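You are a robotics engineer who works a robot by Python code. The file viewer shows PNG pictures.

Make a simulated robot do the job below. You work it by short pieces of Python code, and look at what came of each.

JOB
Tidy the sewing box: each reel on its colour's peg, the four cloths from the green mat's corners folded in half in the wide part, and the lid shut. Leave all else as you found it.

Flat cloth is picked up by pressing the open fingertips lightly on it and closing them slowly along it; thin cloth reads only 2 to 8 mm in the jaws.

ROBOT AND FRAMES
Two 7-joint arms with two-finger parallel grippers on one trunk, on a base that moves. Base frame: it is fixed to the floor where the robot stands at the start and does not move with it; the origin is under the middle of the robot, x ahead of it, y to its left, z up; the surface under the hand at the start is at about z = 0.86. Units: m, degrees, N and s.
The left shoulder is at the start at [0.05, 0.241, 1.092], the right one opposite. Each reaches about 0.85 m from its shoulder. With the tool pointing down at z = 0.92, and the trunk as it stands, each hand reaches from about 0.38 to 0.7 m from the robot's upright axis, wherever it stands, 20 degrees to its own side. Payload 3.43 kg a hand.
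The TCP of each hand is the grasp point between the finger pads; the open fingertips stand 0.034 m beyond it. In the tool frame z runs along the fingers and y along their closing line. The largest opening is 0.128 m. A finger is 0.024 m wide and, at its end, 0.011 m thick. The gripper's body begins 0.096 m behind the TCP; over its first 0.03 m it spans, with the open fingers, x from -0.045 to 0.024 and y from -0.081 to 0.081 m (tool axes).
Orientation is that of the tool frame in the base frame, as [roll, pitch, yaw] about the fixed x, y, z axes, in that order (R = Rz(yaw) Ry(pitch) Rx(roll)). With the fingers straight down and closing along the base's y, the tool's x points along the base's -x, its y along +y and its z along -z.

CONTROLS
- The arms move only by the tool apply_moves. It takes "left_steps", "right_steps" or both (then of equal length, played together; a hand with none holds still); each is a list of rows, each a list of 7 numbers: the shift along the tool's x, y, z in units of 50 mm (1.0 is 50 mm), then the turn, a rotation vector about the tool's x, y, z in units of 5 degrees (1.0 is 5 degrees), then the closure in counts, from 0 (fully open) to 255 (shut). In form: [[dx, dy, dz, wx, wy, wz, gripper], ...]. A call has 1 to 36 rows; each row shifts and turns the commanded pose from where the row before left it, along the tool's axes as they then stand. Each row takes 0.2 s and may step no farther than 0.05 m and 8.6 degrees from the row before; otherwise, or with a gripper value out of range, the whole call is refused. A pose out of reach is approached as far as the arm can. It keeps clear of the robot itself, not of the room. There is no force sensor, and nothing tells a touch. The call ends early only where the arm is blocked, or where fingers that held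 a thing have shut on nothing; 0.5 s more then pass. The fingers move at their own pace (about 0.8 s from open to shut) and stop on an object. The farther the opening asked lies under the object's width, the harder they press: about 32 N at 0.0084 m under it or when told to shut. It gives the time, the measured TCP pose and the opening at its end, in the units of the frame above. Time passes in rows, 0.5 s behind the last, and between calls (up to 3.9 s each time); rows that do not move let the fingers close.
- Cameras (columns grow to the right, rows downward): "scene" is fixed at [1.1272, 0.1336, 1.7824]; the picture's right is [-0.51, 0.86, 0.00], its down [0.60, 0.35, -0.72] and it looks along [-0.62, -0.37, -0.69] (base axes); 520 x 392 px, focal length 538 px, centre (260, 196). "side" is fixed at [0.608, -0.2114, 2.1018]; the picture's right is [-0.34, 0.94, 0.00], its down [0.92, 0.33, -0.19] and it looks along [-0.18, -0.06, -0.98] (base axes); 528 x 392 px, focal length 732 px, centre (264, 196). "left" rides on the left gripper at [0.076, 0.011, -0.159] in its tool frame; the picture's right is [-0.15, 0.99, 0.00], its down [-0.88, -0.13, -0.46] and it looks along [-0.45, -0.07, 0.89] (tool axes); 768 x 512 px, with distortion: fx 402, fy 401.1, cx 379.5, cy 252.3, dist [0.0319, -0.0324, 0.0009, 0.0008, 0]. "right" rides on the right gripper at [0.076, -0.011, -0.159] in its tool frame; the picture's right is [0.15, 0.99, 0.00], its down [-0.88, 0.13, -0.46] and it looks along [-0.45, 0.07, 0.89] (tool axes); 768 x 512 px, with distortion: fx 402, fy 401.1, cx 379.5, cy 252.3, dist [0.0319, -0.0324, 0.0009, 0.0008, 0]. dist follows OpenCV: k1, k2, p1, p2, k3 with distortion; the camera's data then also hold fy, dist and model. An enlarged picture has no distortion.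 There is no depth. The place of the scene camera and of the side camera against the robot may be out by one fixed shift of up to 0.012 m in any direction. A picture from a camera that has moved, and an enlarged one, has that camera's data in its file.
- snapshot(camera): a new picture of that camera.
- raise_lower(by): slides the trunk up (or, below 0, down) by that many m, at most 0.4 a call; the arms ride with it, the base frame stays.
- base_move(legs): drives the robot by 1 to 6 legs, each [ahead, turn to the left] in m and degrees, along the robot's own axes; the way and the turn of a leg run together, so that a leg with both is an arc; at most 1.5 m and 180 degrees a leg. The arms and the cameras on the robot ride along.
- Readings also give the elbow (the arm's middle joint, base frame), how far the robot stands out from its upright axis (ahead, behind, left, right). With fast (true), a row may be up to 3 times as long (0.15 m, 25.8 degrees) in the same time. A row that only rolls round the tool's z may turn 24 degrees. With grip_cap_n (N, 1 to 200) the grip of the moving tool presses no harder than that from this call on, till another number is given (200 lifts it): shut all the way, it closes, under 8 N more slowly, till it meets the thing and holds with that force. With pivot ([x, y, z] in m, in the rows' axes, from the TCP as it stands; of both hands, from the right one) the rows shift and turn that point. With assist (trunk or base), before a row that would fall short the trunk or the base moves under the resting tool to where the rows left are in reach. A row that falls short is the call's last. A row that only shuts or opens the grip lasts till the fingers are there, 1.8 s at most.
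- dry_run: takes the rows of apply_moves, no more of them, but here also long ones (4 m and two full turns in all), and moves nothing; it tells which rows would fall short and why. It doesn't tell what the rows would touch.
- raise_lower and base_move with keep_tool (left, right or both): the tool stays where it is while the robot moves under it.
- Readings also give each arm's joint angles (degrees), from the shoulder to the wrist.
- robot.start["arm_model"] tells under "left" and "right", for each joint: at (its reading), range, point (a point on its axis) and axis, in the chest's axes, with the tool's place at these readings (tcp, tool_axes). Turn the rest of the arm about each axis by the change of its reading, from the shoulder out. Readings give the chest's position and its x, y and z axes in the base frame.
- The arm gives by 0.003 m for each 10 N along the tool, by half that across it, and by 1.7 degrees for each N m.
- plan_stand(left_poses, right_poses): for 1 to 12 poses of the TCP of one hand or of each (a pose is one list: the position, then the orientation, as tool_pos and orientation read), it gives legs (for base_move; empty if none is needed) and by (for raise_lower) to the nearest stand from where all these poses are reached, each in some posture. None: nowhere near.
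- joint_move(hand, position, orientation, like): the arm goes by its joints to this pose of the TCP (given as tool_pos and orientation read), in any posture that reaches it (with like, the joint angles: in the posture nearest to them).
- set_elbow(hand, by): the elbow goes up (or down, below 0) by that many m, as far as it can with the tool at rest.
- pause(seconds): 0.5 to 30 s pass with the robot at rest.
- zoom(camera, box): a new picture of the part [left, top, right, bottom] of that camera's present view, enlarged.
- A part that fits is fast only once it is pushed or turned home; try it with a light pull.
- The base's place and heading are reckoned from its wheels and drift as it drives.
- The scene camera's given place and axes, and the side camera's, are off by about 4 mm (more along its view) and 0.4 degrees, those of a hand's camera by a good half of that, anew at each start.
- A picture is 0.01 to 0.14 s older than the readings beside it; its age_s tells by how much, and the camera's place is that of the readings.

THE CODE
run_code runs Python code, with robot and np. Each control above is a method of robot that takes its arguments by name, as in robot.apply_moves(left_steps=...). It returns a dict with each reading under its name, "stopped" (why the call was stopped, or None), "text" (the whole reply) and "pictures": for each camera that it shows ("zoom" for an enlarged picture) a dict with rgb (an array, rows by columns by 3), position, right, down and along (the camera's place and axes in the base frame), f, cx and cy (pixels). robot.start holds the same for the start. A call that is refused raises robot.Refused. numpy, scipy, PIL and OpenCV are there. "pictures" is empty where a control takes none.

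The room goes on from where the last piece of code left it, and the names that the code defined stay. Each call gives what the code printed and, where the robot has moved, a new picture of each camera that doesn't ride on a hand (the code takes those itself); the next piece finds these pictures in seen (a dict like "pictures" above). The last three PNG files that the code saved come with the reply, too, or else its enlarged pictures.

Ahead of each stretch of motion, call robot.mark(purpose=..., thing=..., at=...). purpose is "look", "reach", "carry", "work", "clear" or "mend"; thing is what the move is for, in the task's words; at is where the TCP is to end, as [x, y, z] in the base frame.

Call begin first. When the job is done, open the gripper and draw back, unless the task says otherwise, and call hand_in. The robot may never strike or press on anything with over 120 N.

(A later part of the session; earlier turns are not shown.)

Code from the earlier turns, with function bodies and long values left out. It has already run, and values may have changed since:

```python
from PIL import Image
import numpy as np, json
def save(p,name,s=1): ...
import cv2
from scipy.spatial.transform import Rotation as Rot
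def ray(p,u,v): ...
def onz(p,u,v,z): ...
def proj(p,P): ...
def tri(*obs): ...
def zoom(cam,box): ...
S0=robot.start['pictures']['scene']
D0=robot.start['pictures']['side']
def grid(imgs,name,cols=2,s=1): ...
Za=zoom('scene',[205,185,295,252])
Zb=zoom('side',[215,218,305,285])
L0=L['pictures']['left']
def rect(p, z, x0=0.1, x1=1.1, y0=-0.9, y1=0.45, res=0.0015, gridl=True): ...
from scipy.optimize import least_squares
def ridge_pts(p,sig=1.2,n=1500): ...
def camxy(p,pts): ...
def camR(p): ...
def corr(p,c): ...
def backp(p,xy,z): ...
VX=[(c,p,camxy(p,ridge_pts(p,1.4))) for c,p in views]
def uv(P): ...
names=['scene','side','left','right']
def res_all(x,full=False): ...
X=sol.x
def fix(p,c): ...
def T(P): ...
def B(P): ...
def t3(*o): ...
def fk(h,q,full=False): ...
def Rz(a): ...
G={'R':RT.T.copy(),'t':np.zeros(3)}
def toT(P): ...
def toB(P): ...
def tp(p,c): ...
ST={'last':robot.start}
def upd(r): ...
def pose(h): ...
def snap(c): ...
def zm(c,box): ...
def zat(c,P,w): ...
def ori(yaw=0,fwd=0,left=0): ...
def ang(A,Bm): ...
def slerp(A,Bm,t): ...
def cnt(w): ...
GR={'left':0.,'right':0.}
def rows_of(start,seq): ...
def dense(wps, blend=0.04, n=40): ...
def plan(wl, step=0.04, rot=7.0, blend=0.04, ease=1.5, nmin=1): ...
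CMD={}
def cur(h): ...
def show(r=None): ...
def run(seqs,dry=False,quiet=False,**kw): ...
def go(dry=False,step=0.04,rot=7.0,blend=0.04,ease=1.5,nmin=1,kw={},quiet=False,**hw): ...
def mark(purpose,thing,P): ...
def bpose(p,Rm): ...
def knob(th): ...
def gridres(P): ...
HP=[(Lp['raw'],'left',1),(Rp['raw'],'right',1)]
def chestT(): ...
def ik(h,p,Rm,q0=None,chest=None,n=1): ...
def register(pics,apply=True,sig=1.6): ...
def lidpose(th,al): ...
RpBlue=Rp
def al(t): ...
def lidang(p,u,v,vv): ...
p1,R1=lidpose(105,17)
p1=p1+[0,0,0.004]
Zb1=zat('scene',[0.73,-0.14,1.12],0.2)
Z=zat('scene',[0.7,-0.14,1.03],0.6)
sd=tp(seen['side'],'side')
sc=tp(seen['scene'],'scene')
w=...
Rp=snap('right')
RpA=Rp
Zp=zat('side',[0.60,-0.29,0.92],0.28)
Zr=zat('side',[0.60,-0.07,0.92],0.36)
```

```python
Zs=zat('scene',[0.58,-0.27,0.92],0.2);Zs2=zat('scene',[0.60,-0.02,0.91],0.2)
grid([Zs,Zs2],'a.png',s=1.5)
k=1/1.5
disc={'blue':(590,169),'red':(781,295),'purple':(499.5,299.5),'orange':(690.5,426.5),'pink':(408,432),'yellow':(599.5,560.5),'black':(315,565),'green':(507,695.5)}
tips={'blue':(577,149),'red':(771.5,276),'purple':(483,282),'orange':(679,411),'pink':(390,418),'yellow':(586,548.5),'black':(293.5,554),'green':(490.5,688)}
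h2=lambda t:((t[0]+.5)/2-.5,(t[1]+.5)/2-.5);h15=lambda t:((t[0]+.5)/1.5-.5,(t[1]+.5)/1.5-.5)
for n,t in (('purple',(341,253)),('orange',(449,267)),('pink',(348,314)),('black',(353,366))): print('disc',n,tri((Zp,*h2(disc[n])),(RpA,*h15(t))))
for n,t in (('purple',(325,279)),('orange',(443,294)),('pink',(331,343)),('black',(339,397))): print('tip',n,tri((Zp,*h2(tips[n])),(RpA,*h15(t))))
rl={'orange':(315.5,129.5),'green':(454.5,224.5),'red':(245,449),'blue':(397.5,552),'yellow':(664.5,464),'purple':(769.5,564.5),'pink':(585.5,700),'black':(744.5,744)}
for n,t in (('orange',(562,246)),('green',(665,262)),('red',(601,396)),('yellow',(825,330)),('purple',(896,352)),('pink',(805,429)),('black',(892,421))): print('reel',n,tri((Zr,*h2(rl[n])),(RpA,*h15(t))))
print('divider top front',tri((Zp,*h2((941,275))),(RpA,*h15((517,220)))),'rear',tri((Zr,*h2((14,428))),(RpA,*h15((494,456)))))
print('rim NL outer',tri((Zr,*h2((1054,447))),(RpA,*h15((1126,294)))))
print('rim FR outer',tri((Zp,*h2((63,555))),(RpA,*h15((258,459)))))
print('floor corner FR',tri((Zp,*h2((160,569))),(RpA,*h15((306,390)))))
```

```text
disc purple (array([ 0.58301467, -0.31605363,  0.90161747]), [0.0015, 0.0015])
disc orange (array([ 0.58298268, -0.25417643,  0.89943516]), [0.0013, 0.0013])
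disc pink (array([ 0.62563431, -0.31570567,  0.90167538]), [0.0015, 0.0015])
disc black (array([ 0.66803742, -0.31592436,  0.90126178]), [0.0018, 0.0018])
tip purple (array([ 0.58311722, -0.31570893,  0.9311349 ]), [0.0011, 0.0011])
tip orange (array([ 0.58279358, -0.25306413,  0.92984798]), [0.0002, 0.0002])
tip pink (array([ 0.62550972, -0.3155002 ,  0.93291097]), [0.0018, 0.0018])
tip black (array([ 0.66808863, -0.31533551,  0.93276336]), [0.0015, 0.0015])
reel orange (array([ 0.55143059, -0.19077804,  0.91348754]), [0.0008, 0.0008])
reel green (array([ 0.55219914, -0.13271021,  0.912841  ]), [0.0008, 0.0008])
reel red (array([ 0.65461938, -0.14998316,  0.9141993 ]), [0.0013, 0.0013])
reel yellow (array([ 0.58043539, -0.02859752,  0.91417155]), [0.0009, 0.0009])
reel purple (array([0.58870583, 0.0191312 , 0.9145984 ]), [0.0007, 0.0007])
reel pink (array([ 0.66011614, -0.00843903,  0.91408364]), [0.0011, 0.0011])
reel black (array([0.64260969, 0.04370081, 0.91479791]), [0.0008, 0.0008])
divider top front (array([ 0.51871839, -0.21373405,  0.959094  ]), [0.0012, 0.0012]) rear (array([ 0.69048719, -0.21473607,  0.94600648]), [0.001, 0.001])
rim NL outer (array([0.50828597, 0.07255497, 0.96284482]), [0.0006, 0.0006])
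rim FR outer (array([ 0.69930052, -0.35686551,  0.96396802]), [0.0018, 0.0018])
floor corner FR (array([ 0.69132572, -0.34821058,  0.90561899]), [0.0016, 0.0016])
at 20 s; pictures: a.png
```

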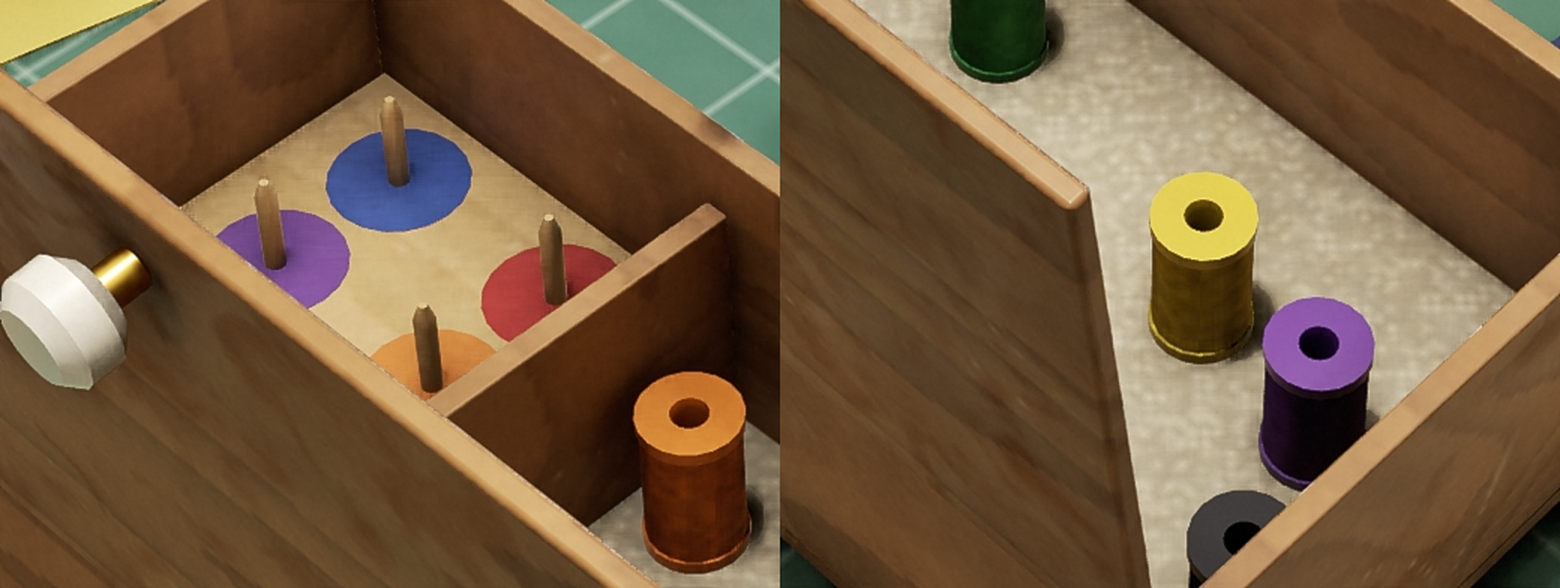

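```python
Zp_,Zr_,Zs_,Zs2_,RA_=Zp['raw'],Zr['raw'],Zs['raw'],Zs2['raw'],RpA['raw']
s1=lambda t:h15(t); s2=lambda t:h15((t[0]-780,t[1]))
PT={}
def add(n,*o): PT[n]=o
hd={'purple':(341,253),'orange':(449,267),'pink':(348,314),'black':(353,366)}
ht={'purple':(325,279),'orange':(443,294),'pink':(331,343),'black':(339,397)}
hr=dict((('orange',(562,246)),('green',(665,262)),('red',(601,396)),('yellow',(825,330)),('purple',(896,352)),('pink',(805,429)),('black',(892,421))))
st={'blue':(389,100),'purple':(263,181),'red':(548,217),'orange':(424,307)}
for n in disc:
    o=[('side',Zp_,h2(disc[n]))]
    if n in hd:o.append(('right',RA_,h15(hd[n])))
    if n=='blue':o.append(('scene',Zs_,s1((399,180))))
    if len(o)>1:PT['disc '+n]=o
    o=[('side',Zp_,h2(tips[n]))]
    if n in ht:o.append(('right',RA_,h15(ht[n])))
    if n in st:o.append(('scene',Zs_,s1(st[n])))
    if len(o)>1:PT['tip '+n]=o
    o=[('side',Zr_,h2(rl[n]))]
    if n in hr:o.append(('right',RA_,h15(hr[n])))
    if n=='orange':o.append(('scene',Zs_,s1((689,413))))
    if n=='yellow':o.append(('scene',Zs2_,s2((1203,215.5))))
    if n=='purple':o.append(('scene',Zs2_,s2((1318,342.5))))
    if len(o)>1:PT['reel '+n]=o
PT['knob']=[('side',Zb,(266,194)),('scene',Za,(258,171)),('right',RpBlue['raw'],(376.5,202))]
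GV=[(c,p,xy[:500],0) for c,p,xy in VX]+[(c,p,camxy(p,ridge_pts(p,1.6,500)),1) for p,c,g in HP]
def mk(x,c,p,g):
    cs=x[4:28].reshape(4,6)[names.index(c)];q=corr(p,cs)
    if c in('scene','side'): q['position']=q['position']+x[28:31]
    elif g==1:
        Rg=Rz(x[33]);c0=np.array([0.11,0,0]);q['position']=Rg@(q['position']-c0)+c0+[x[31],x[32],0]
        for k in('right','down','along'):q[k]=Rg@q[k]
    return q
def resb(x,full=False):
    z0,yaw,u0,v0=x[:4];out=[]
    for c,p,xy,g in GV:
        P=backp(mk(x,c,p,g),xy,z0);U=P[:,0]*np.cos(yaw)+P[:,1]*np.sin(yaw)-u0;V=-P[:,0]*np.sin(yaw)+P[:,1]*np.cos(yaw)-v0
        du=(U+0.025)%0.05-0.025;dv=(V+0.025)%0.05-0.025;out.append(np.where(abs(du)<abs(dv),du,dv))
    pr=[];pts={}
    for n,o in PT.items():
        ob=[(mk(x,c,p,1),*t) for c,p,t in o];Xp,e=tri(*ob);pts[n]=(Xp,e)
        for q,u,v in ob:
            oo,d=ray(q,u,v);pr+=list((Xp-oo)-d*(d@(Xp-oo)))
    if full:return out,pts
    r=np.concatenate(out)/0.0007;r=np.sign(r)*np.sqrt(np.log1p(r*r))*0.35
    pri=[(z0-0.86)/0.005]
    for i,c in enumerate(names):
        s=(0.003,0.003,0.005,0.005,0.005,0.005) if i<2 else (0.0015,0.0015,0.002,0.003,0.003,0.003)
        pri+=list(x[4+6*i:10+6*i]/s)
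    pri+=list(x[28:31]/0.006)+list(x[31:34]/[0.003,0.003,0.005])
    return np.r_[r,np.array(pr)/0.0005,pri]
xb=np.r_[X,-0.0007,0.0009,0.0]
sb=least_squares(lambda y:resb(xb+(y-1)*0.001),np.ones(34),max_nfev=25,diff_step=1e-3);XB=xb+(sb.x-1)*0.001
print(XB[:4],np.degrees(XB[1]));print(XB[4:28].reshape(4,6).round(4),XB[28:].round(4))
o,pts=resb(XB,True);print([round(float(np.median(abs(r))),5) for r in o])
for n,(P,e) in pts.items():print(n,(Rz(-XB[1])@P).round(4),e)
```

```text
[ 0.85883029 -0.2436643   0.00863898 -0.00528479] -13.960935860963792
[[ 0.0008  0.0008  0.002  -0.0005  0.0061  0.0013]
 [-0.0014 -0.0007  0.0018  0.0005  0.0007 -0.0014]
 [ 0.0018 -0.0012 -0.0009  0.0006  0.0027  0.0062]
 [ 0.003  -0.0032 -0.0006 -0.0023 -0.0011  0.0001]] [-0.0105  0.0004 -0.0042 -0.001   0.0005  0.0019]
[0.0004, 0.00039, 0.00024, 0.00051, 0.00058, 0.00055, 0.00025, 0.00053, 0.00059, 0.00063, 0.00045, 0.00043, 0.00058]
disc blue [ 0.5358 -0.3124  0.9002] [0.0002, 0.0002]
tip blue [ 0.5359 -0.3121  0.9302] [0.0, 0.0]
tip red [ 0.5354 -0.2505  0.9303] [0.0001, 0.0001]
reel red [ 0.6493 -0.1466  0.9138] [0.0002, 0.0002]
disc purple [ 0.5784 -0.3123  0.901 ] [0.0002, 0.0002]
tip purple [ 0.5784 -0.312   0.9308] [0.0002, 0.0003, 0.0001]
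reel purple [0.5833 0.0219 0.9142] [0.0001, 0.0, 0.0001]
disc orange [ 0.5781 -0.2506  0.8993] [0.0002, 0.0002]
tip orange [ 0.5778 -0.2495  0.9298] [0.0008, 0.001, 0.0002]
reel orange [ 0.5464 -0.1874  0.9137] [0.0001, 0.0001, 0.0001]
disc pink [ 0.6209 -0.3119  0.9008] [0.0001, 0.0001]
tip pink [ 0.6207 -0.3118  0.932 ] [0.0005, 0.0005]
reel pink [ 0.6546 -0.0054  0.9135] [0.0002, 0.0002]
reel yellow [ 0.5751 -0.0256  0.9138] [0.0001, 0.0004, 0.0003]
disc black [ 0.6633 -0.3121  0.9002] [0.0003, 0.0003]
tip black [ 0.6633 -0.3116  0.9317] [0.0, 0.0]
reel black [0.6371 0.0466 0.9143] [0.0001, 0.0001]
reel green [ 0.5471 -0.1297  0.9132] [0.0001, 0.0001]
knob [ 0.5228 -0.1393  0.9977] [0.0001, 0.0, 0.0001]
at 20 s; pictures: none, as the robot has not moved
```

```python
def fingers(p,Rm,w):
    segs=[]
    for s in(1,-1):
        c=[[x,s*(w/2+t),0.034] for x,t in((0.012,0),(-0.012,0),(-0.012,0.011),(0.012,0.011))]
        for i in range(4):segs.append((c[i],c[(i+1)%4]))
        for i in range(2):segs.append((c[i],[c[i][0],c[i][1],-0.09]))
    return [(p+Rm@np.array(a),p+Rm@np.array(b)) for a,b in segs]
def over(pic,segs,s=2,col=(0,255,0),crop=None,im=None):
    if im is None: im=cv2.resize(pic['rgb'],None,fx=s,fy=s,interpolation=cv2.INTER_CUBIC)
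    for a,b in segs:
        pts=(proj(pic,np.linspace(a,b,8))+0.5)*s-0.5
        cv2.polylines(im,[np.round(pts*8).astype(np.int32)],False,col,1,cv2.LINE_AA,3)
    return im
p,Rm=pose('right');w=ST['last']['right_gripper_width'];tipP=p+0.03*Rm[:,2]
Fs=zat('scene',tipP,0.15);Fd=zat('side',tipP,0.15)
sg=fingers(p,Rm,w)
pl,Rl=pose('left');sgl=fingers(pl,Rl,0.1281);Fsl=zat('scene',pl+0.02*Rl[:,2],0.2);Fdl=zat('side',pl+0.02*Rl[:,2],0.22)
grid([over(Fs,sg),over(Fd,sg)],'a.png');grid([over(Fsl,sgl),over(Fdl,sgl)],'c.png')
im=over(RpA,sg,3);g=(255*(im/255.)**0.6).astype(np.uint8);Image.fromarray(g[450:1200,600:1700]).save('b.png')
```

```text
at 20 s; pictures: b.png
```

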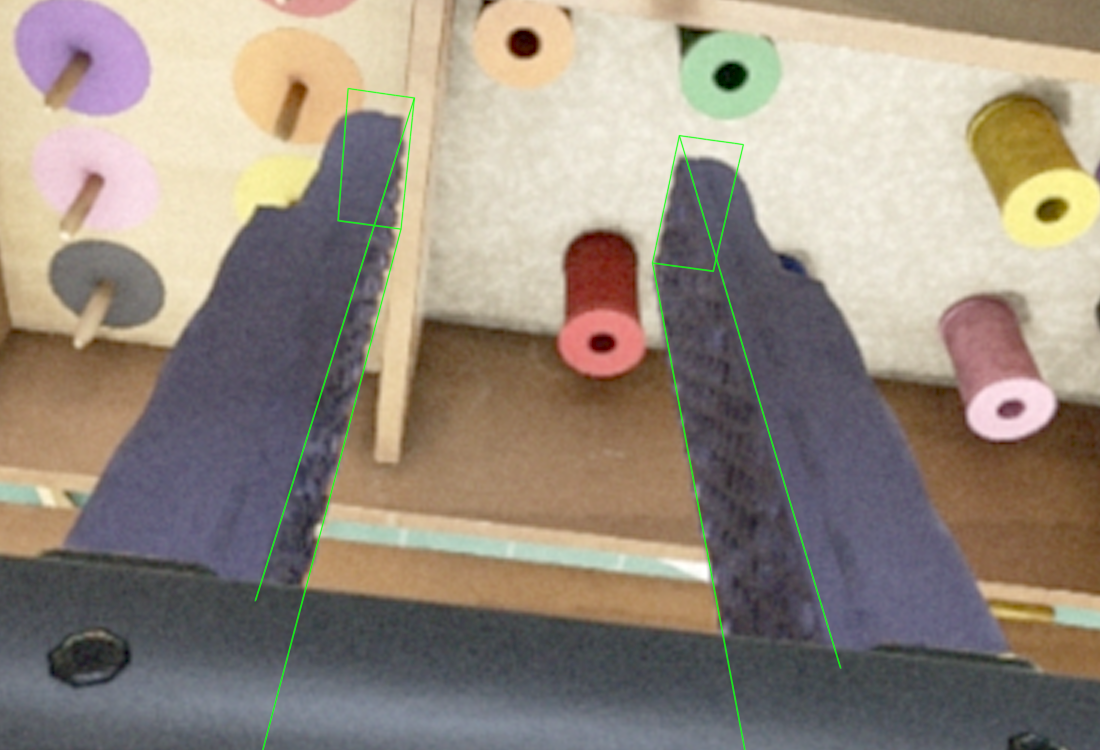

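View /workdir/runs/start0/a.png

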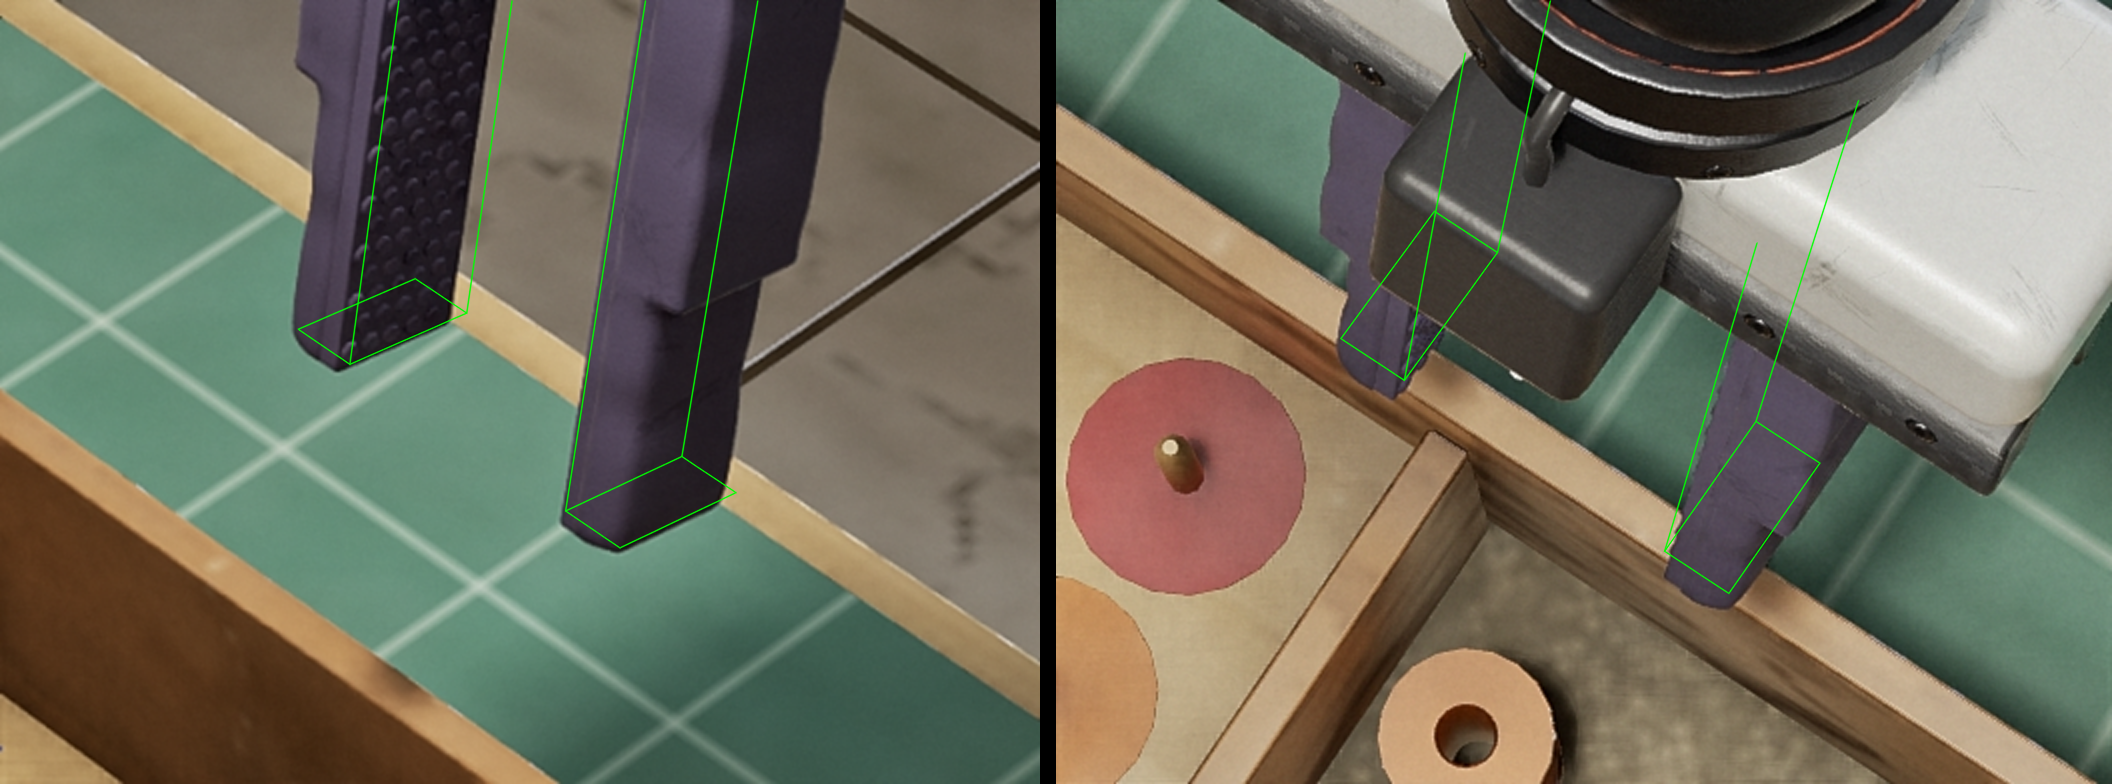

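View /workdir/runs/start0/c.png

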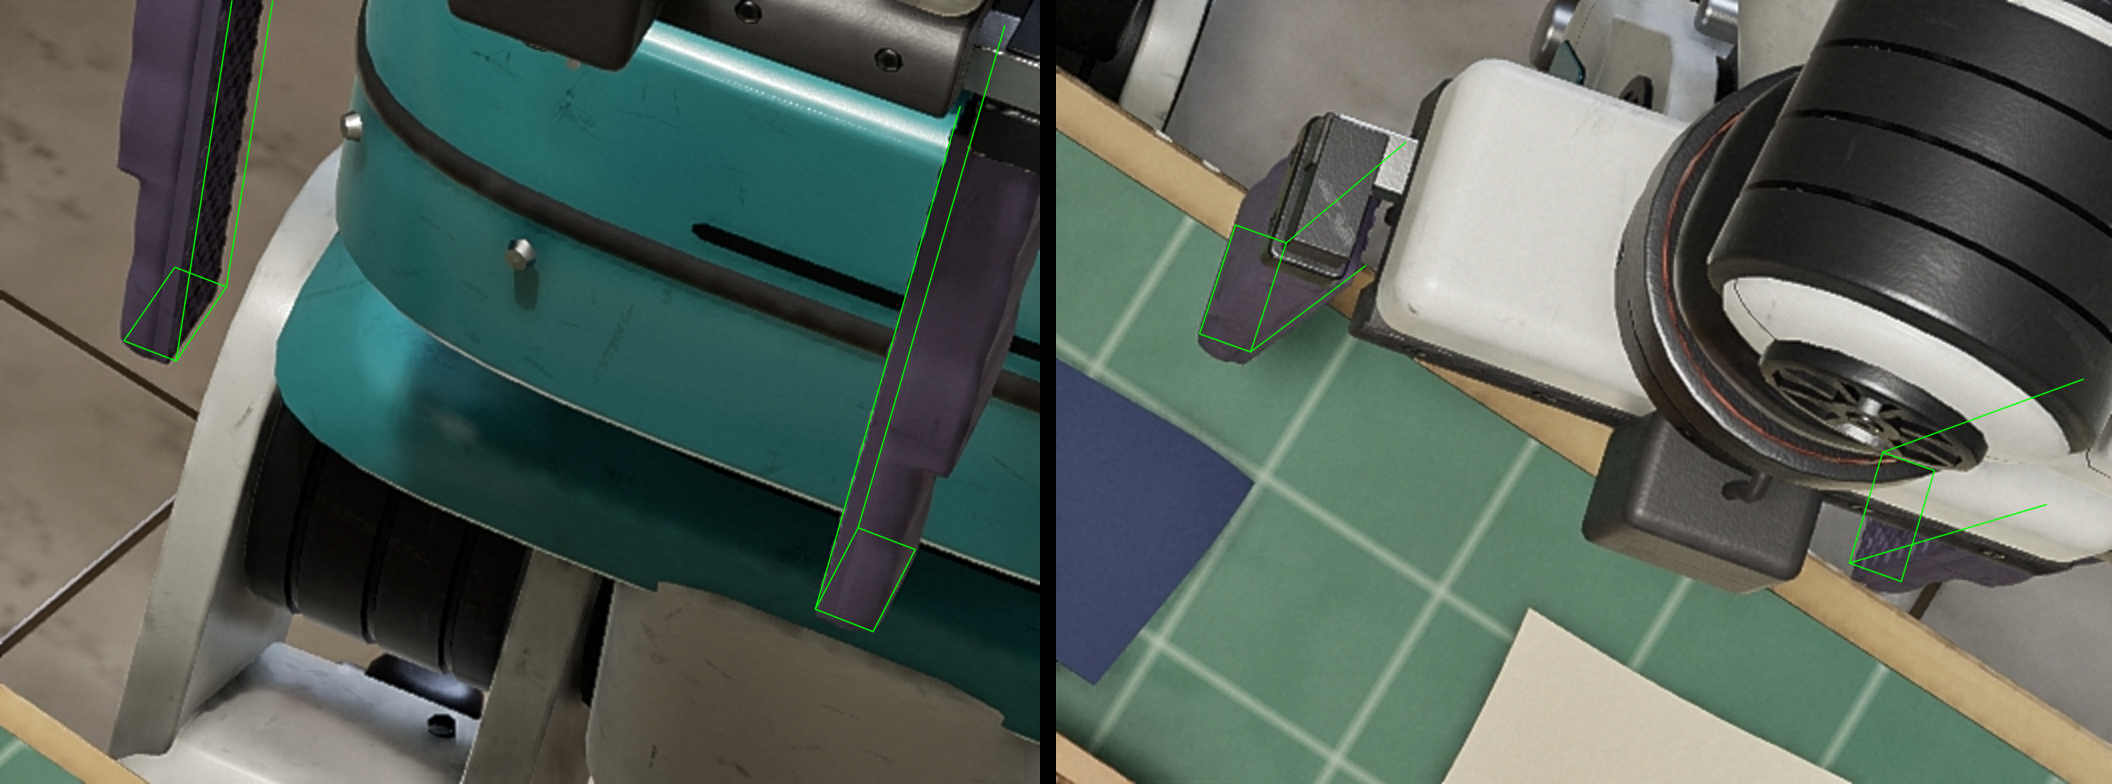

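```python
def bp(h):
    r=ST['last'];return np.array(r[h+'_tool_pos']),Rot.from_euler('xyz',r[h+'_orientation'],degrees=True).as_matrix(),r[h+'_gripper_width']
h3=lambda t:((t[0]+600.5)/3-.5,(t[1]+450.5)/3-.5)
br,bl=bp('right'),bp('left')
FT=[('scene',Fs['raw'],h2((339,372)),br,-1,-1),('scene',Fs['raw'],h2((453,320)),br,1,-1),('scene',Fs['raw'],h2((561,521)),br,-1,1),
    ('side',Fd['raw'],h2((339,399)),br,-1,-1),('side',Fd['raw'],h2((608,577)),br,-1,1),
    ('right',RA_,h3((403,117)),br,1,-1),('right',RA_,h3((680,157)),br,1,1),
    ('scene',Fsl['raw'],h2((168,364)),bl,-1,-1),('side',Fdl['raw'],h2((187,364)),bl,-1,-1),('side',Fdl['raw'],h2((794,578)),bl,-1,1),
    ('left',L0,(247.5,213.5),None,1,-1),('left',L0,(507,176),None,1,1)]
bl0=(np.array(robot.start['left_tool_pos']),Rot.from_euler('xyz',robot.start['left_orientation'],degrees=True).as_matrix(),0.1281)
def resf(x):
    o=[]
    for c,pic,t,b,sx,sy in FT:
        g=1
        if b is None:b=bl0;g=0
        P=b[0]+b[1]@np.array([sx*0.0115,sy*(b[2]/2+x[34]),0.034])
        if g:P=Rz(x[33])@(P-[0.11,0,0])+[0.11+x[31],x[32],0]
        oo,d=ray(mk(x,c,pic,g),*t);o.append((P-oo)-d*(d@(P-oo)))
    return np.array(o)
xb=np.r_[XB,0.0005]
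sb=least_squares(lambda y:np.r_[resb(xb+(y-1)*0.001),resf(xb+(y-1)*0.001).ravel()/0.0004],np.ones(35),max_nfev=25,diff_step=1e-3);XB=xb+(sb.x-1)*0.001
print(XB[:4],np.degrees(XB[1]));print(XB[4:28].reshape(4,6).round(4),XB[28:].round(4));print((resf(XB)*1000).round(1))
o,pts=resb(XB,True);print([round(float(np.median(abs(r))),5) for r in o])
for n,(P,e) in pts.items():print(n,(Rz(-XB[1])@P).round(4),e)
```

```text
[ 0.85909409 -0.24267673  0.0104304  -0.00775645] -13.90435214067982
[[ 0.0023  0.0005  0.0025 -0.0004  0.0063  0.0002]
 [-0.0013 -0.0017  0.0018  0.0006  0.002  -0.0029]
 [-0.0001 -0.0004 -0.0003 -0.0008  0.0019  0.0046]
 [ 0.0001 -0.0019  0.0003 -0.0022 -0.0003 -0.0007]] [-0.0074 -0.0033 -0.0036 -0.0008  0.001   0.0017  0.0009]
[[ 0.  -0.5  0.3]
 [ 0.4 -0.6  0. ]
 [ 0.   0.1 -0.1]
 [ 0.3 -0.2 -0. ]
 [ 0.1  0.  -0. ]
 [ 0.2  0.3  0. ]
 [-0.  -0.  -0. ]
 [-0.1 -0.   0.1]
 [-0.1  0.1  0. ]
 [-0.4  0.2  0.1]
 [ 0.1  0.7 -0.2]
 [-0.2 -0.4 -0.2]]
[0.00041, 0.00049, 0.00017, 0.00046, 0.00058, 0.0005, 0.00022, 0.00057, 0.00062, 0.00083, 0.00046, 0.0004, 0.00059]
disc blue [ 0.5376 -0.315   0.9004] [0.0002, 0.0002]
tip blue [ 0.5377 -0.3148  0.9305] [0.0, 0.0]
tip red [ 0.5372 -0.2531  0.9305] [0.0001, 0.0001]
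reel red [ 0.6512 -0.1491  0.9138] [0.0002, 0.0002]
disc purple [ 0.5802 -0.3149  0.901 ] [0.0002, 0.0002]
tip purple [ 0.5802 -0.3146  0.9308] [0.0002, 0.0004, 0.0002]
reel purple [0.5851 0.0194 0.9143] [0.0001, 0.0, 0.0001]
disc orange [ 0.5799 -0.2531  0.8993] [0.0002, 0.0002]
tip orange [ 0.5797 -0.2521  0.9299] [0.0008, 0.0011, 0.0003]
reel orange [ 0.5482 -0.19    0.9138] [0.0001, 0.0, 0.0]
disc pink [ 0.6228 -0.3146  0.9008] [0.0001, 0.0001]
tip pink [ 0.6226 -0.3144  0.932 ] [0.0004, 0.0004]
reel pink [ 0.6564 -0.0079  0.9136] [0.0002, 0.0002]
reel yellow [ 0.5768 -0.0282  0.914 ] [0.0002, 0.0003, 0.0002]
disc black [ 0.6652 -0.3147  0.9001] [0.0003, 0.0003]
tip black [ 0.6652 -0.3142  0.9316] [0.0, 0.0]
reel black [0.6389 0.0442 0.9143] [0.0, 0.0]
reel green [ 0.5488 -0.1322  0.9133] [0.0001, 0.0001]
knob [ 0.5247 -0.1419  0.998 ] [0.0001, 0.0, 0.0002]
at 20 s; pictures: none, as the robot has not moved
```

```python
CS=dict(zip(names,XB[4:28].reshape(4,6)));SH=XB[28:31];ZT=XB[0];YAW=XB[1];U0,V0=XB[2],XB[3]
RT=Rz(YAW);Rg=Rz(XB[33]);c0=np.array([0.11,0,0])
G['R']=RT.T@Rg;G['t']=RT.T@(c0-Rg@c0+[XB[31],XB[32],0]);CMD.clear()
sT,dT=tp(S0,'scene'),tp(D0,'side')
Zp,Zr,Zs,Zs2,RpA=tp(Zp_,'side'),tp(Zr_,'side'),tp(Zs_,'scene'),tp(Zs2_,'scene'),tp(RA_,'right')
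PEG={n:(onz(Zp,*h2(disc[n]),0.9005)+onz(Zp,*h2(tips[n]),0.9305))[:2]/2 for n in disc}
REEL={n:onz(Zr,*h2(rl[n]),0.914)[:2] for n in rl}
for n in PEG:print(n,'peg',PEG[n].round(4),'reel',REEL[n].round(4))
def circ(c,r,z,n=24): 
    P=[np.array([c[0]+r*np.cos(t),c[1]+r*np.sin(t),z]) for t in np.linspace(0,2*np.pi,n+1)];return list(zip(P,P[1:]))
sg=[]
for n in('yellow','purple','green','orange'): sg+=circ(REEL[n],0.0145,0.914)+circ(REEL[n],0.0145,0.868)
grid([over(Zs,sg),over(Zs2,sg)],'a.png')
for nm,pic,t,z in (('front rim inner',Zr,(700,232),0.963),('front rim inner2',Zr,(1025,456),0.963),('left rim inner',Zr,(830,745),0.963),('back rim inner',Zr,(300,619),0.963),('right rim inner',Zp,(290,292),0.963),('front rim inner3',Zp,(700,104),0.963),('floor corner NL',Zr,(992,459),0.868),('floor corner divF',Zr,(328,34),0.868),('floor corner divB',Zr,(48,443),0.868),('peg floor NR',Zp,(538,29),0.9005),('peg floor FR',Zp,(160,569),0.9005)):
    print(nm,onz(pic,*h2(t),z).round(4))
print('divider',tri((Zp,*h2((931,268))),(Zs,*s1((708,203)))),tri((Zp,*h2((953,283))),(Zs,*s1((725,215)))))
```

```text
blue peg [ 0.5377 -0.3149] reel [ 0.6509 -0.0869]
red peg [ 0.5373 -0.2529] reel [ 0.6511 -0.1489]
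purple peg [ 0.5802 -0.3148] reel [0.585  0.0195]
orange peg [ 0.5798 -0.2528] reel [ 0.5482 -0.19  ]
pink peg [ 0.6228 -0.3144] reel [ 0.6563 -0.0077]
yellow peg [ 0.6224 -0.2525] reel [ 0.5767 -0.0281]
black peg [ 0.6652 -0.3144] reel [0.6389 0.0442]
green peg [ 0.6651 -0.2523] reel [ 0.5488 -0.1321]
front rim inner [ 0.5097 -0.0609  0.963 ]
front rim inner2 [0.5122 0.0663 0.963 ]
left rim inner [0.6238 0.0625 0.963 ]
back rim inner [ 0.685  -0.1004  0.963 ]
right rim inner [ 0.6109 -0.3472  0.963 ]
front rim inner3 [ 0.5133 -0.2884  0.963 ]
floor corner NL [0.5093 0.0683 0.868 ]
floor corner divF [ 0.5138 -0.2105  0.868 ]
floor corner divB [ 0.6884 -0.211   0.868 ]
peg floor NR [ 0.514  -0.3489  0.9005]
peg floor FR [ 0.6888 -0.3479  0.9005]
divider (array([ 0.51373341, -0.2178743 ,  0.94371448]), [0.0001, 0.0001]) (array([ 0.51406848, -0.21096617,  0.94460208]), [0.0003, 0.0003])
at 20 s; pictures: none, as the robot has not moved
```

View /workdir/runs/start0/a.png

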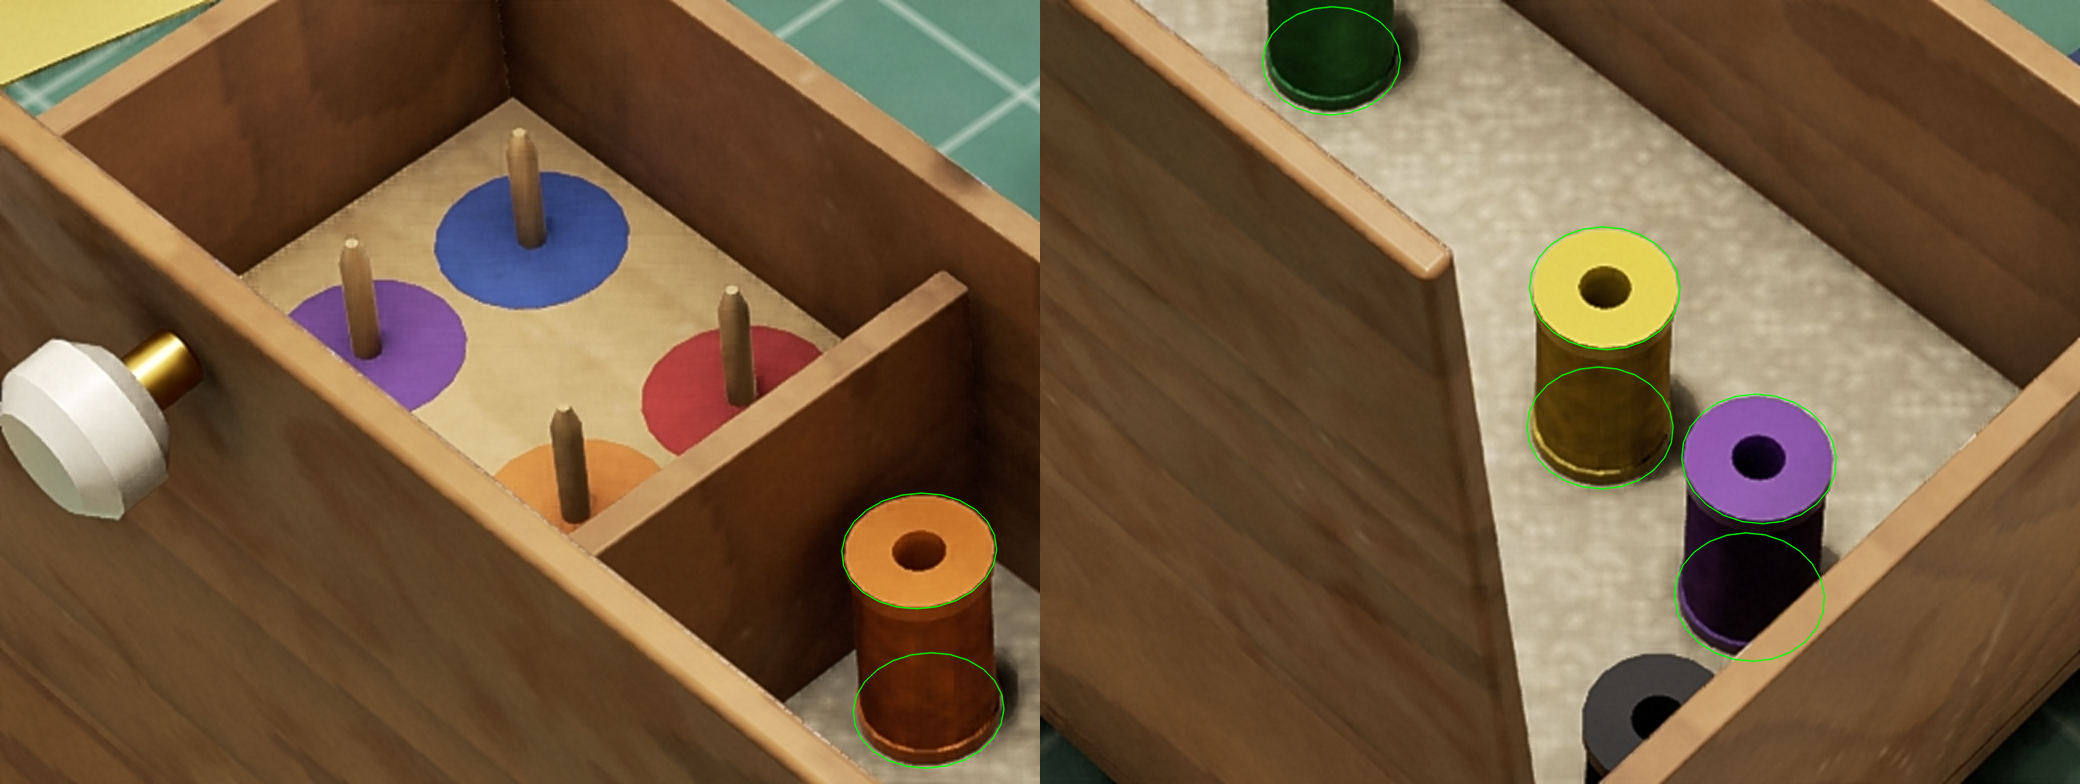

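```python
PADZ=0.024
def rp(xy,z,Rm): return np.array([xy[0],xy[1],z])-PADZ*Rm[:,2]
def rotx(Rm,d): return Rm@Rot.from_euler('x',d,degrees=True).as_matrix()
for nm,h,xy,Rm in (('or+90','right',REEL['orange'],ori(90)),('or-90','right',REEL['orange'],ori(-90)),('bl+90','right',REEL['black'],ori(90,7,10)),('pu','right',REEL['purple'],ori(0,10)),('pink','right',REEL['pink'],ori(0,10)),('pegblk','right',PEG['black'],ori(0,10)),('L-90','left',(0.52,0.30),ori(-90)),('L+90','left',(0.52,0.30),ori(90)),('Rcream','right',(0.52,0.14),ori(90))):
    q,e=ik(h,rp(xy,0.904,Rm),Rm);print(nm,q.round(),round(e,1))
Ro=ori(90);xo=REEL['orange']+[0.001,0]
wr=[(rp(xo,1.0,Ro),Ro,cnt(0.036))];wl=[(np.array([0.47,0.30,1.06]),ori(-90),cnt(0.07))]
go(right=wr,left=wl,dry=True)
```

```text
or+90 [ -30.  144.    5.  137. -104.   35. -169.] 57.1
or-90 [-44. 119.  34. 121. -79.  68. -29.] 0.0
bl+90 [ -63.  144.   52.  113. -100.   45. -169.] 49.8
pu [-63. 144.  56. 115. -88.  58. -92.] 29.9
pink [ -63.  144.   53.  103.  -83.   56. -105.] 27.1
pegblk [ -41.  110.   27.   99.  -83.   64. -145.] 0.0
L-90 [ 129.   21. -144.  124. -107.   44. -169.] 86.0
L+90 [  97.   38. -101.   99.  -86.   83.  -44.] 0.0
Rcream [ -63.  144.   59.  123.  -87.   44. -169.] 103.9
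17 rows; left hand would fall short: row 12, 13, 14, 15, 16, 17 (row 12: joint 6, 7 at its end (1 is at the shoulder); short by 0.004 m and 1.0 degrees; another posture of the arm reaches the last pose; with assist the robot looks for a place from which the rows are in reach)
right hand would fall short: row 12, 13, 14, 15, 16 (row 12: joint 1, 7 at its end (1 is at the shoulder); short by 0.005 m and 6.0 degrees; another posture of the arm reaches the last pose; with assist the robot looks for a place from which the rows are in reach)
at 20 s; pictures: scene, side
```

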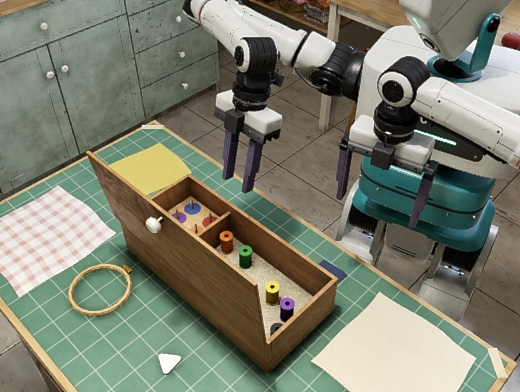

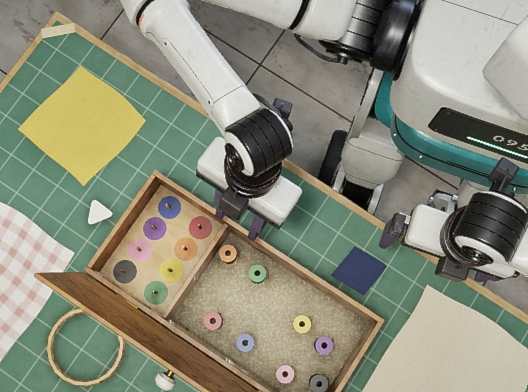

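```python
qlow=np.array([110,55,-100,120,-75,75,-90.])
for nm,xy,z,Rm in (('or-90 up',REEL['orange'],1.02,ori(-90)),('or-90',REEL['orange'],.904,ori(-90)),('pegor',PEG['orange'],.936,ori(-90)),('bl+90',REEL['black'],.904,ori(90,7,10)),('bl-90',REEL['black'],.904,ori(-90,7,10)),('pu',REEL['purple'],.904,ori(0,10)),('pink',REEL['pink'],.904,ori(0,10)),('pegblk',PEG['black'],.936,ori(0,10)),('pegblue',PEG['blue'],.936,ori(0,10)),('Rcream+90',(0.52,0.14),.87,ori(90)),('Rcream-90',(0.52,0.14),.87,ori(-90))):
    q,e=ik('right',rp(xy,z,Rm),Rm,qlow);c,Rc=chestT();print(nm,q.round(),round(e,1),'elbow',(c+Rc@fk('right',q,True)[2][3]).round(2))
qa=np.array(ST['last']['right_joint angles'])
Ro=ori(-90);pt=rp((0.53,-0.19),1.04,Ro)
for seed in ([110,55,-100,120,-75,75,-20],[90,70,-70,125,-80,85,-20],[70,75,-50,125,-90,95,-20]):
    qb,e=ik('right',pt,Ro,seed);print(qb.round(),e)
    for t in np.linspace(0,1,6):
        P,Rt=fk('right',qa*(1-t)+qb*t);print('  ',(c+Rc@(P+0.034*Rt[:,2])).round(3))
```

```text
or-90 up [ 121.   69. -105.  117.  -74.   98.  -28.] 0.0 elbow [ 0.39 -0.44  1.23]
or-90 [ 106.   71. -110.  121.  -88.   83.  -27.] 0.0 elbow [ 0.39 -0.45  1.2 ]
pegor [ 109.   77. -107.  112.  -85.   90.  -42.] 0.0 elbow [ 0.37 -0.46  1.2 ]
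bl+90 [ 122.   22. -137.  108.  -90.   41. -169.] 39.4 elbow [ 0.48 -0.24  1.32]
bl-90 [ 101.   33. -107.   95.  -86.   67.  -15.] 0.0 elbow [ 0.51 -0.28  1.22]
pu [ 104.   31. -109.  107.  -92.   75.  -90.] 0.0 elbow [ 0.51 -0.27  1.23]
pink [ 103.   33. -109.   95.  -90.   74. -105.] 0.0 elbow [ 0.5  -0.28  1.22]
pegblk [ 108.   78. -107.   99.  -92.   82. -145.] 0.0 elbow [ 0.36 -0.47  1.19]
pegblue [ 105.   99.  -99.  127.  -95.   88. -138.] 0.0 elbow [ 0.26 -0.5   1.16]
Rcream+90 [  94.   10. -102.   94.  -90.   78. -169.] 14.5 elbow [ 0.52 -0.16  1.19]
Rcream-90 [ 101.    8. -110.   90.  -79.   71.    3.] 0.0 elbow [ 0.51 -0.15  1.22]
[120.  70. -99. 119. -71. 102. -26.] 0.0001228140554869436
   [ 0.512 -0.189  1.042]
   [ 0.514 -0.232  1.038]
   [ 0.512 -0.23   1.023]
   [ 0.513 -0.202  1.013]
   [ 0.518 -0.18   1.014]
   [ 0.53 -0.19  1.03]
[ 96.  69. -72. 119. -75. 110. -23.] 0.0001643774585644136
   [ 0.512 -0.189  1.042]
   [ 0.515 -0.234  1.041]
   [ 0.513 -0.243  1.027]
   [ 0.515 -0.224  1.016]
   [ 0.52  -0.199  1.016]
   [ 0.53 -0.19  1.03]
[ 92.  68. -66. 119. -76. 112. -23.] 0.000660713223337963
   [ 0.512 -0.189  1.042]
   [ 0.515 -0.235  1.041]
   [ 0.513 -0.245  1.028]
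   [ 0.515 -0.227  1.017]
   [ 0.52  -0.203  1.016]
   [ 0.53 -0.19  1.03]
at 20 s; pictures: none, as the robot has not moved
```

```python
Ro=ori(-90);xo=REEL['orange']+[0.0008,0.001];pt=rp(xo,1.02,Ro)
qb,e=ik('right',pt,Ro,[110,70,-95,119,-72,100,-25]);print(qb.round(),e)
print(min((c+Rc@(lambda a:a[0]+0.034*a[1][:,2])(fk('right',qa*(1-t)+qb*t)))[2] for t in np.linspace(0,1,21)))
mark('reach','orange reel',rp(xo,0.904,Ro))
b=bpose(pt,Ro)
r=upd(robot.joint_move(hand='right',position=b[:3],orientation=b[3:],like=[float(x) for x in qb]));CMD.pop('right',None);show();print(pt)
Rp=snap('right')
def boxsegs():
    s=[]
    for z,(u0,u1,v0,v1) in((0.963,(0.513,0.688,-0.3485,0.065)),(0.944,(0.513,0.688,-0.218,-0.211))):
        c=[np.array(x) for x in((u0,v0,z),(u1,v0,z),(u1,v1,z),(u0,v1,z))];s+=[(c[i],c[(i+1)%4]) for i in range(4)]
    return s
sg=boxsegs()
for n in REEL: sg+=circ(REEL[n],0.014,0.914)+circ(PEG[n],0.019,0.9005)
Image.fromarray(over(Rp,sg)).save('a.png')
```

```text
[112.  69. -94. 117. -76. 101. -27.] 2.3821184718881112e-05
0.9980622439690027
left [0.4053 0.0677 1.1084] z [-0. -0. -1.] y [-0.24  0.97 -0.  ] w 0.1281 [114.1, 7.9, -80.1, 103.1, -63.4, 96.5, -81.0] 
right [ 0.549  -0.1896  1.0443] z [-0.  0. -1.] y [ 1.  0. -0.] w 0.0448 [107.6, 69.3, -89.2, 116.4, -76.3, 102.4, -27.2] 
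t 24.7 stopped None base [0.1106, -0.0029, 0.1] chest z 1.1712
[ 0.54896466 -0.18904455  1.044     ]
at 25 s; pictures: scene, side, a.png
```

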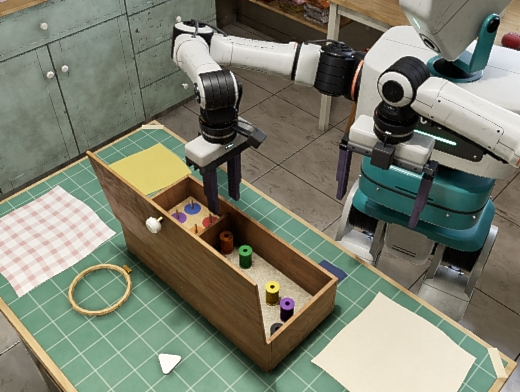

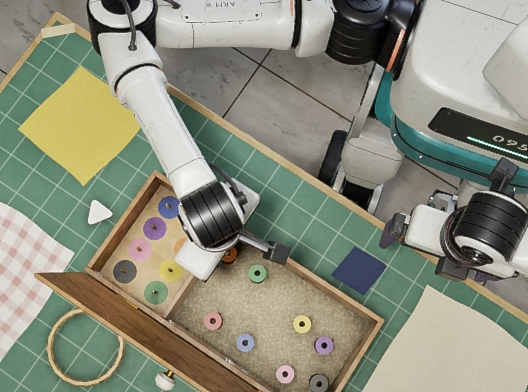

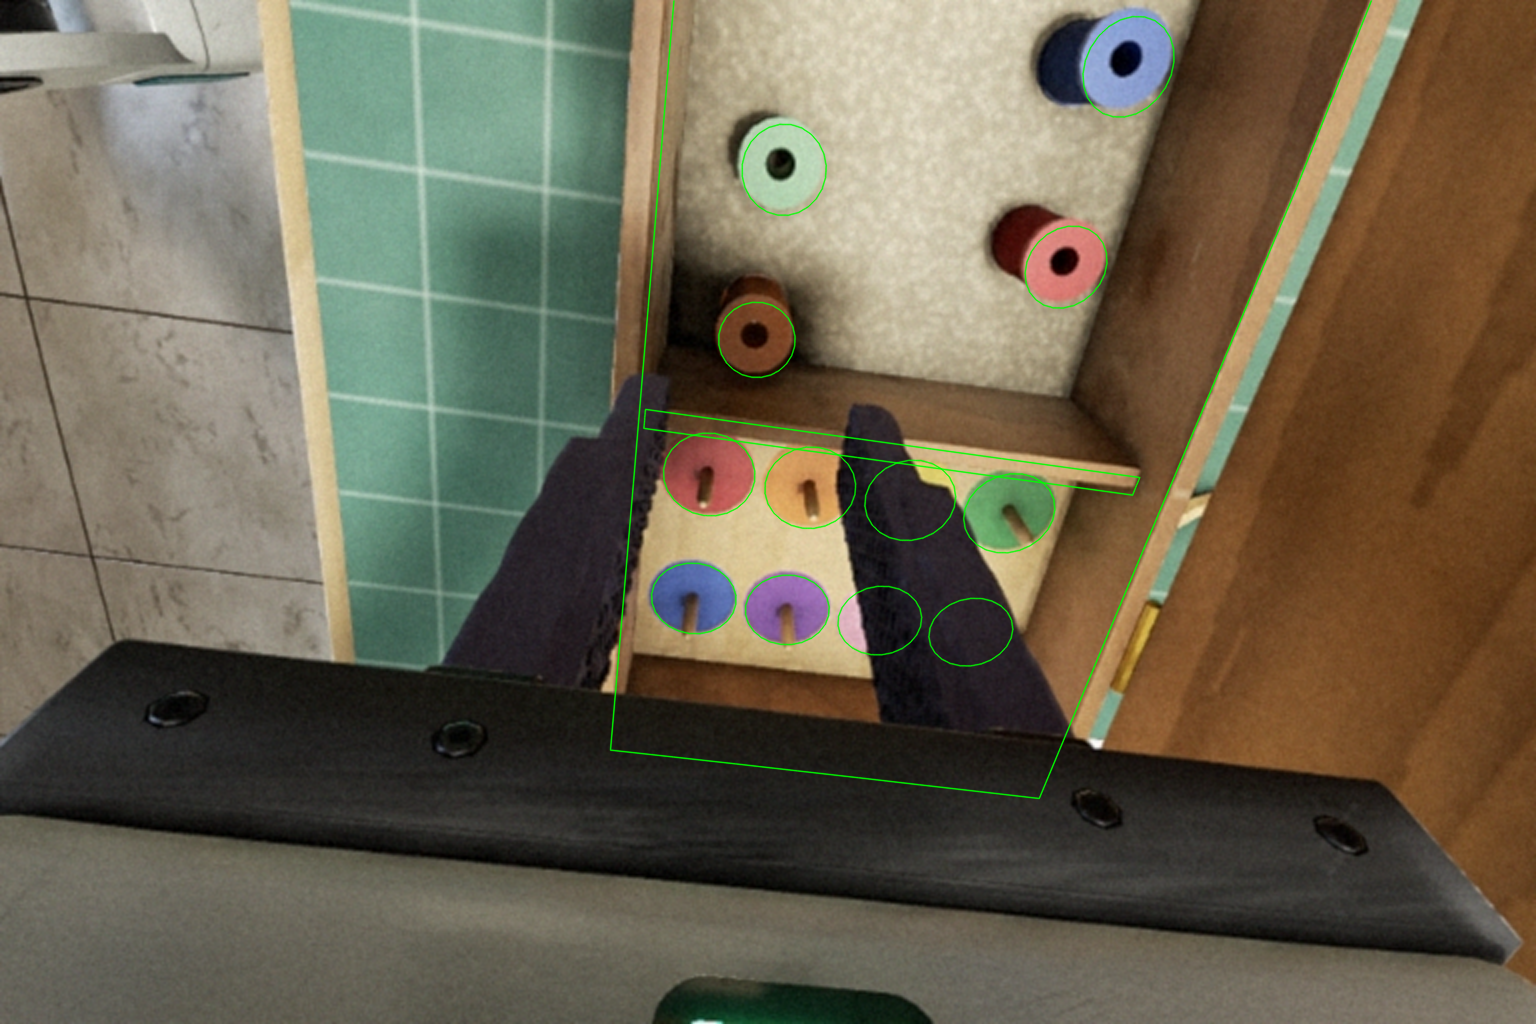

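```python
GR['right']=cnt(0.034)
go(right=[(rp(xo,0.904,Ro),Ro)],step=0.028,quiet=True)
r=run({'right':[(*cur('right')[:2],255)]},grip_cap_n=12)
pg=np.array([PEG['orange'][0],PEG['orange'][1]+0.0005])
mark('carry','orange reel',rp(pg,0.937,Ro))
if 0.024<r['right_gripper_width']<0.031:
    xg=np.array([REEL['orange'][0],xo[1]])
    go(right=[(rp(xg+[0.001,0],1.002,Ro),Ro),(rp(pg,1.002,Ro),Ro),(rp(pg,0.974,Ro),Ro)],blend=0.015,step=0.035)
    Rp=snap('right');p,Rm=pose('right');cc=p+PADZ*Rm[:,2]
    sg=circ(PEG['orange'],0.019,0.9005)+circ(PEG['orange'],0.003,0.9305)+circ(PEG['red'],0.019,0.9005)+circ(cc,0.014,cc[2]+0.010)+circ(cc,0.0047,cc[2]+0.010)+circ(cc,0.014,cc[2]-0.036)
    im=over(Rp,sg,4);Image.fromarray((255*(im/255.)**0.7).astype(np.uint8)[400:1200,1000:2000]).save('a.png')
    Zc=zat('scene',[0.58,-0.25,0.95],0.17);Image.fromarray(over(Zc,sg)).save('b.png')
```

```text
left [0.4053 0.0677 1.1083] z [-0. -0. -1.] y [-0.24  0.97 -0.  ] w 0.1281 [114.2, 7.9, -80.1, 103.1, -63.4, 96.5, -81.0] 
right [ 0.5487 -0.1892  0.9276] z [ 0.   -0.01 -1.  ] y [ 1. -0.  0.] w 0.0273 [96.0, 71.3, -98.3, 120.6, -90.0, 87.0, -26.7] err [-0.3 -0.1 -0.4] 0.4deg
t 27.5 stopped None base [0.1107, -0.0029, 0.1] chest z 1.1708
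left [0.4054 0.0677 1.1083] z [-0. -0. -1.] y [-0.24  0.97 -0.  ] w 0.1281 [114.2, 7.9, -80.0, 103.1, -63.4, 96.5, -81.1] 
right [ 0.5797 -0.2521  0.9981] z [ 0. -0. -1.] y [1. 0. 0.] w 0.0273 [104.7, 76.5, -94.8, 111.1, -83.5, 97.7, -41.1] err [-0.1  0.2  0.1] 0.2deg
t 29.4 stopped None base [0.1106, -0.0028, 0.1] chest z 1.1707
at 29 s; pictures: scene, side, a.png, b.png
```

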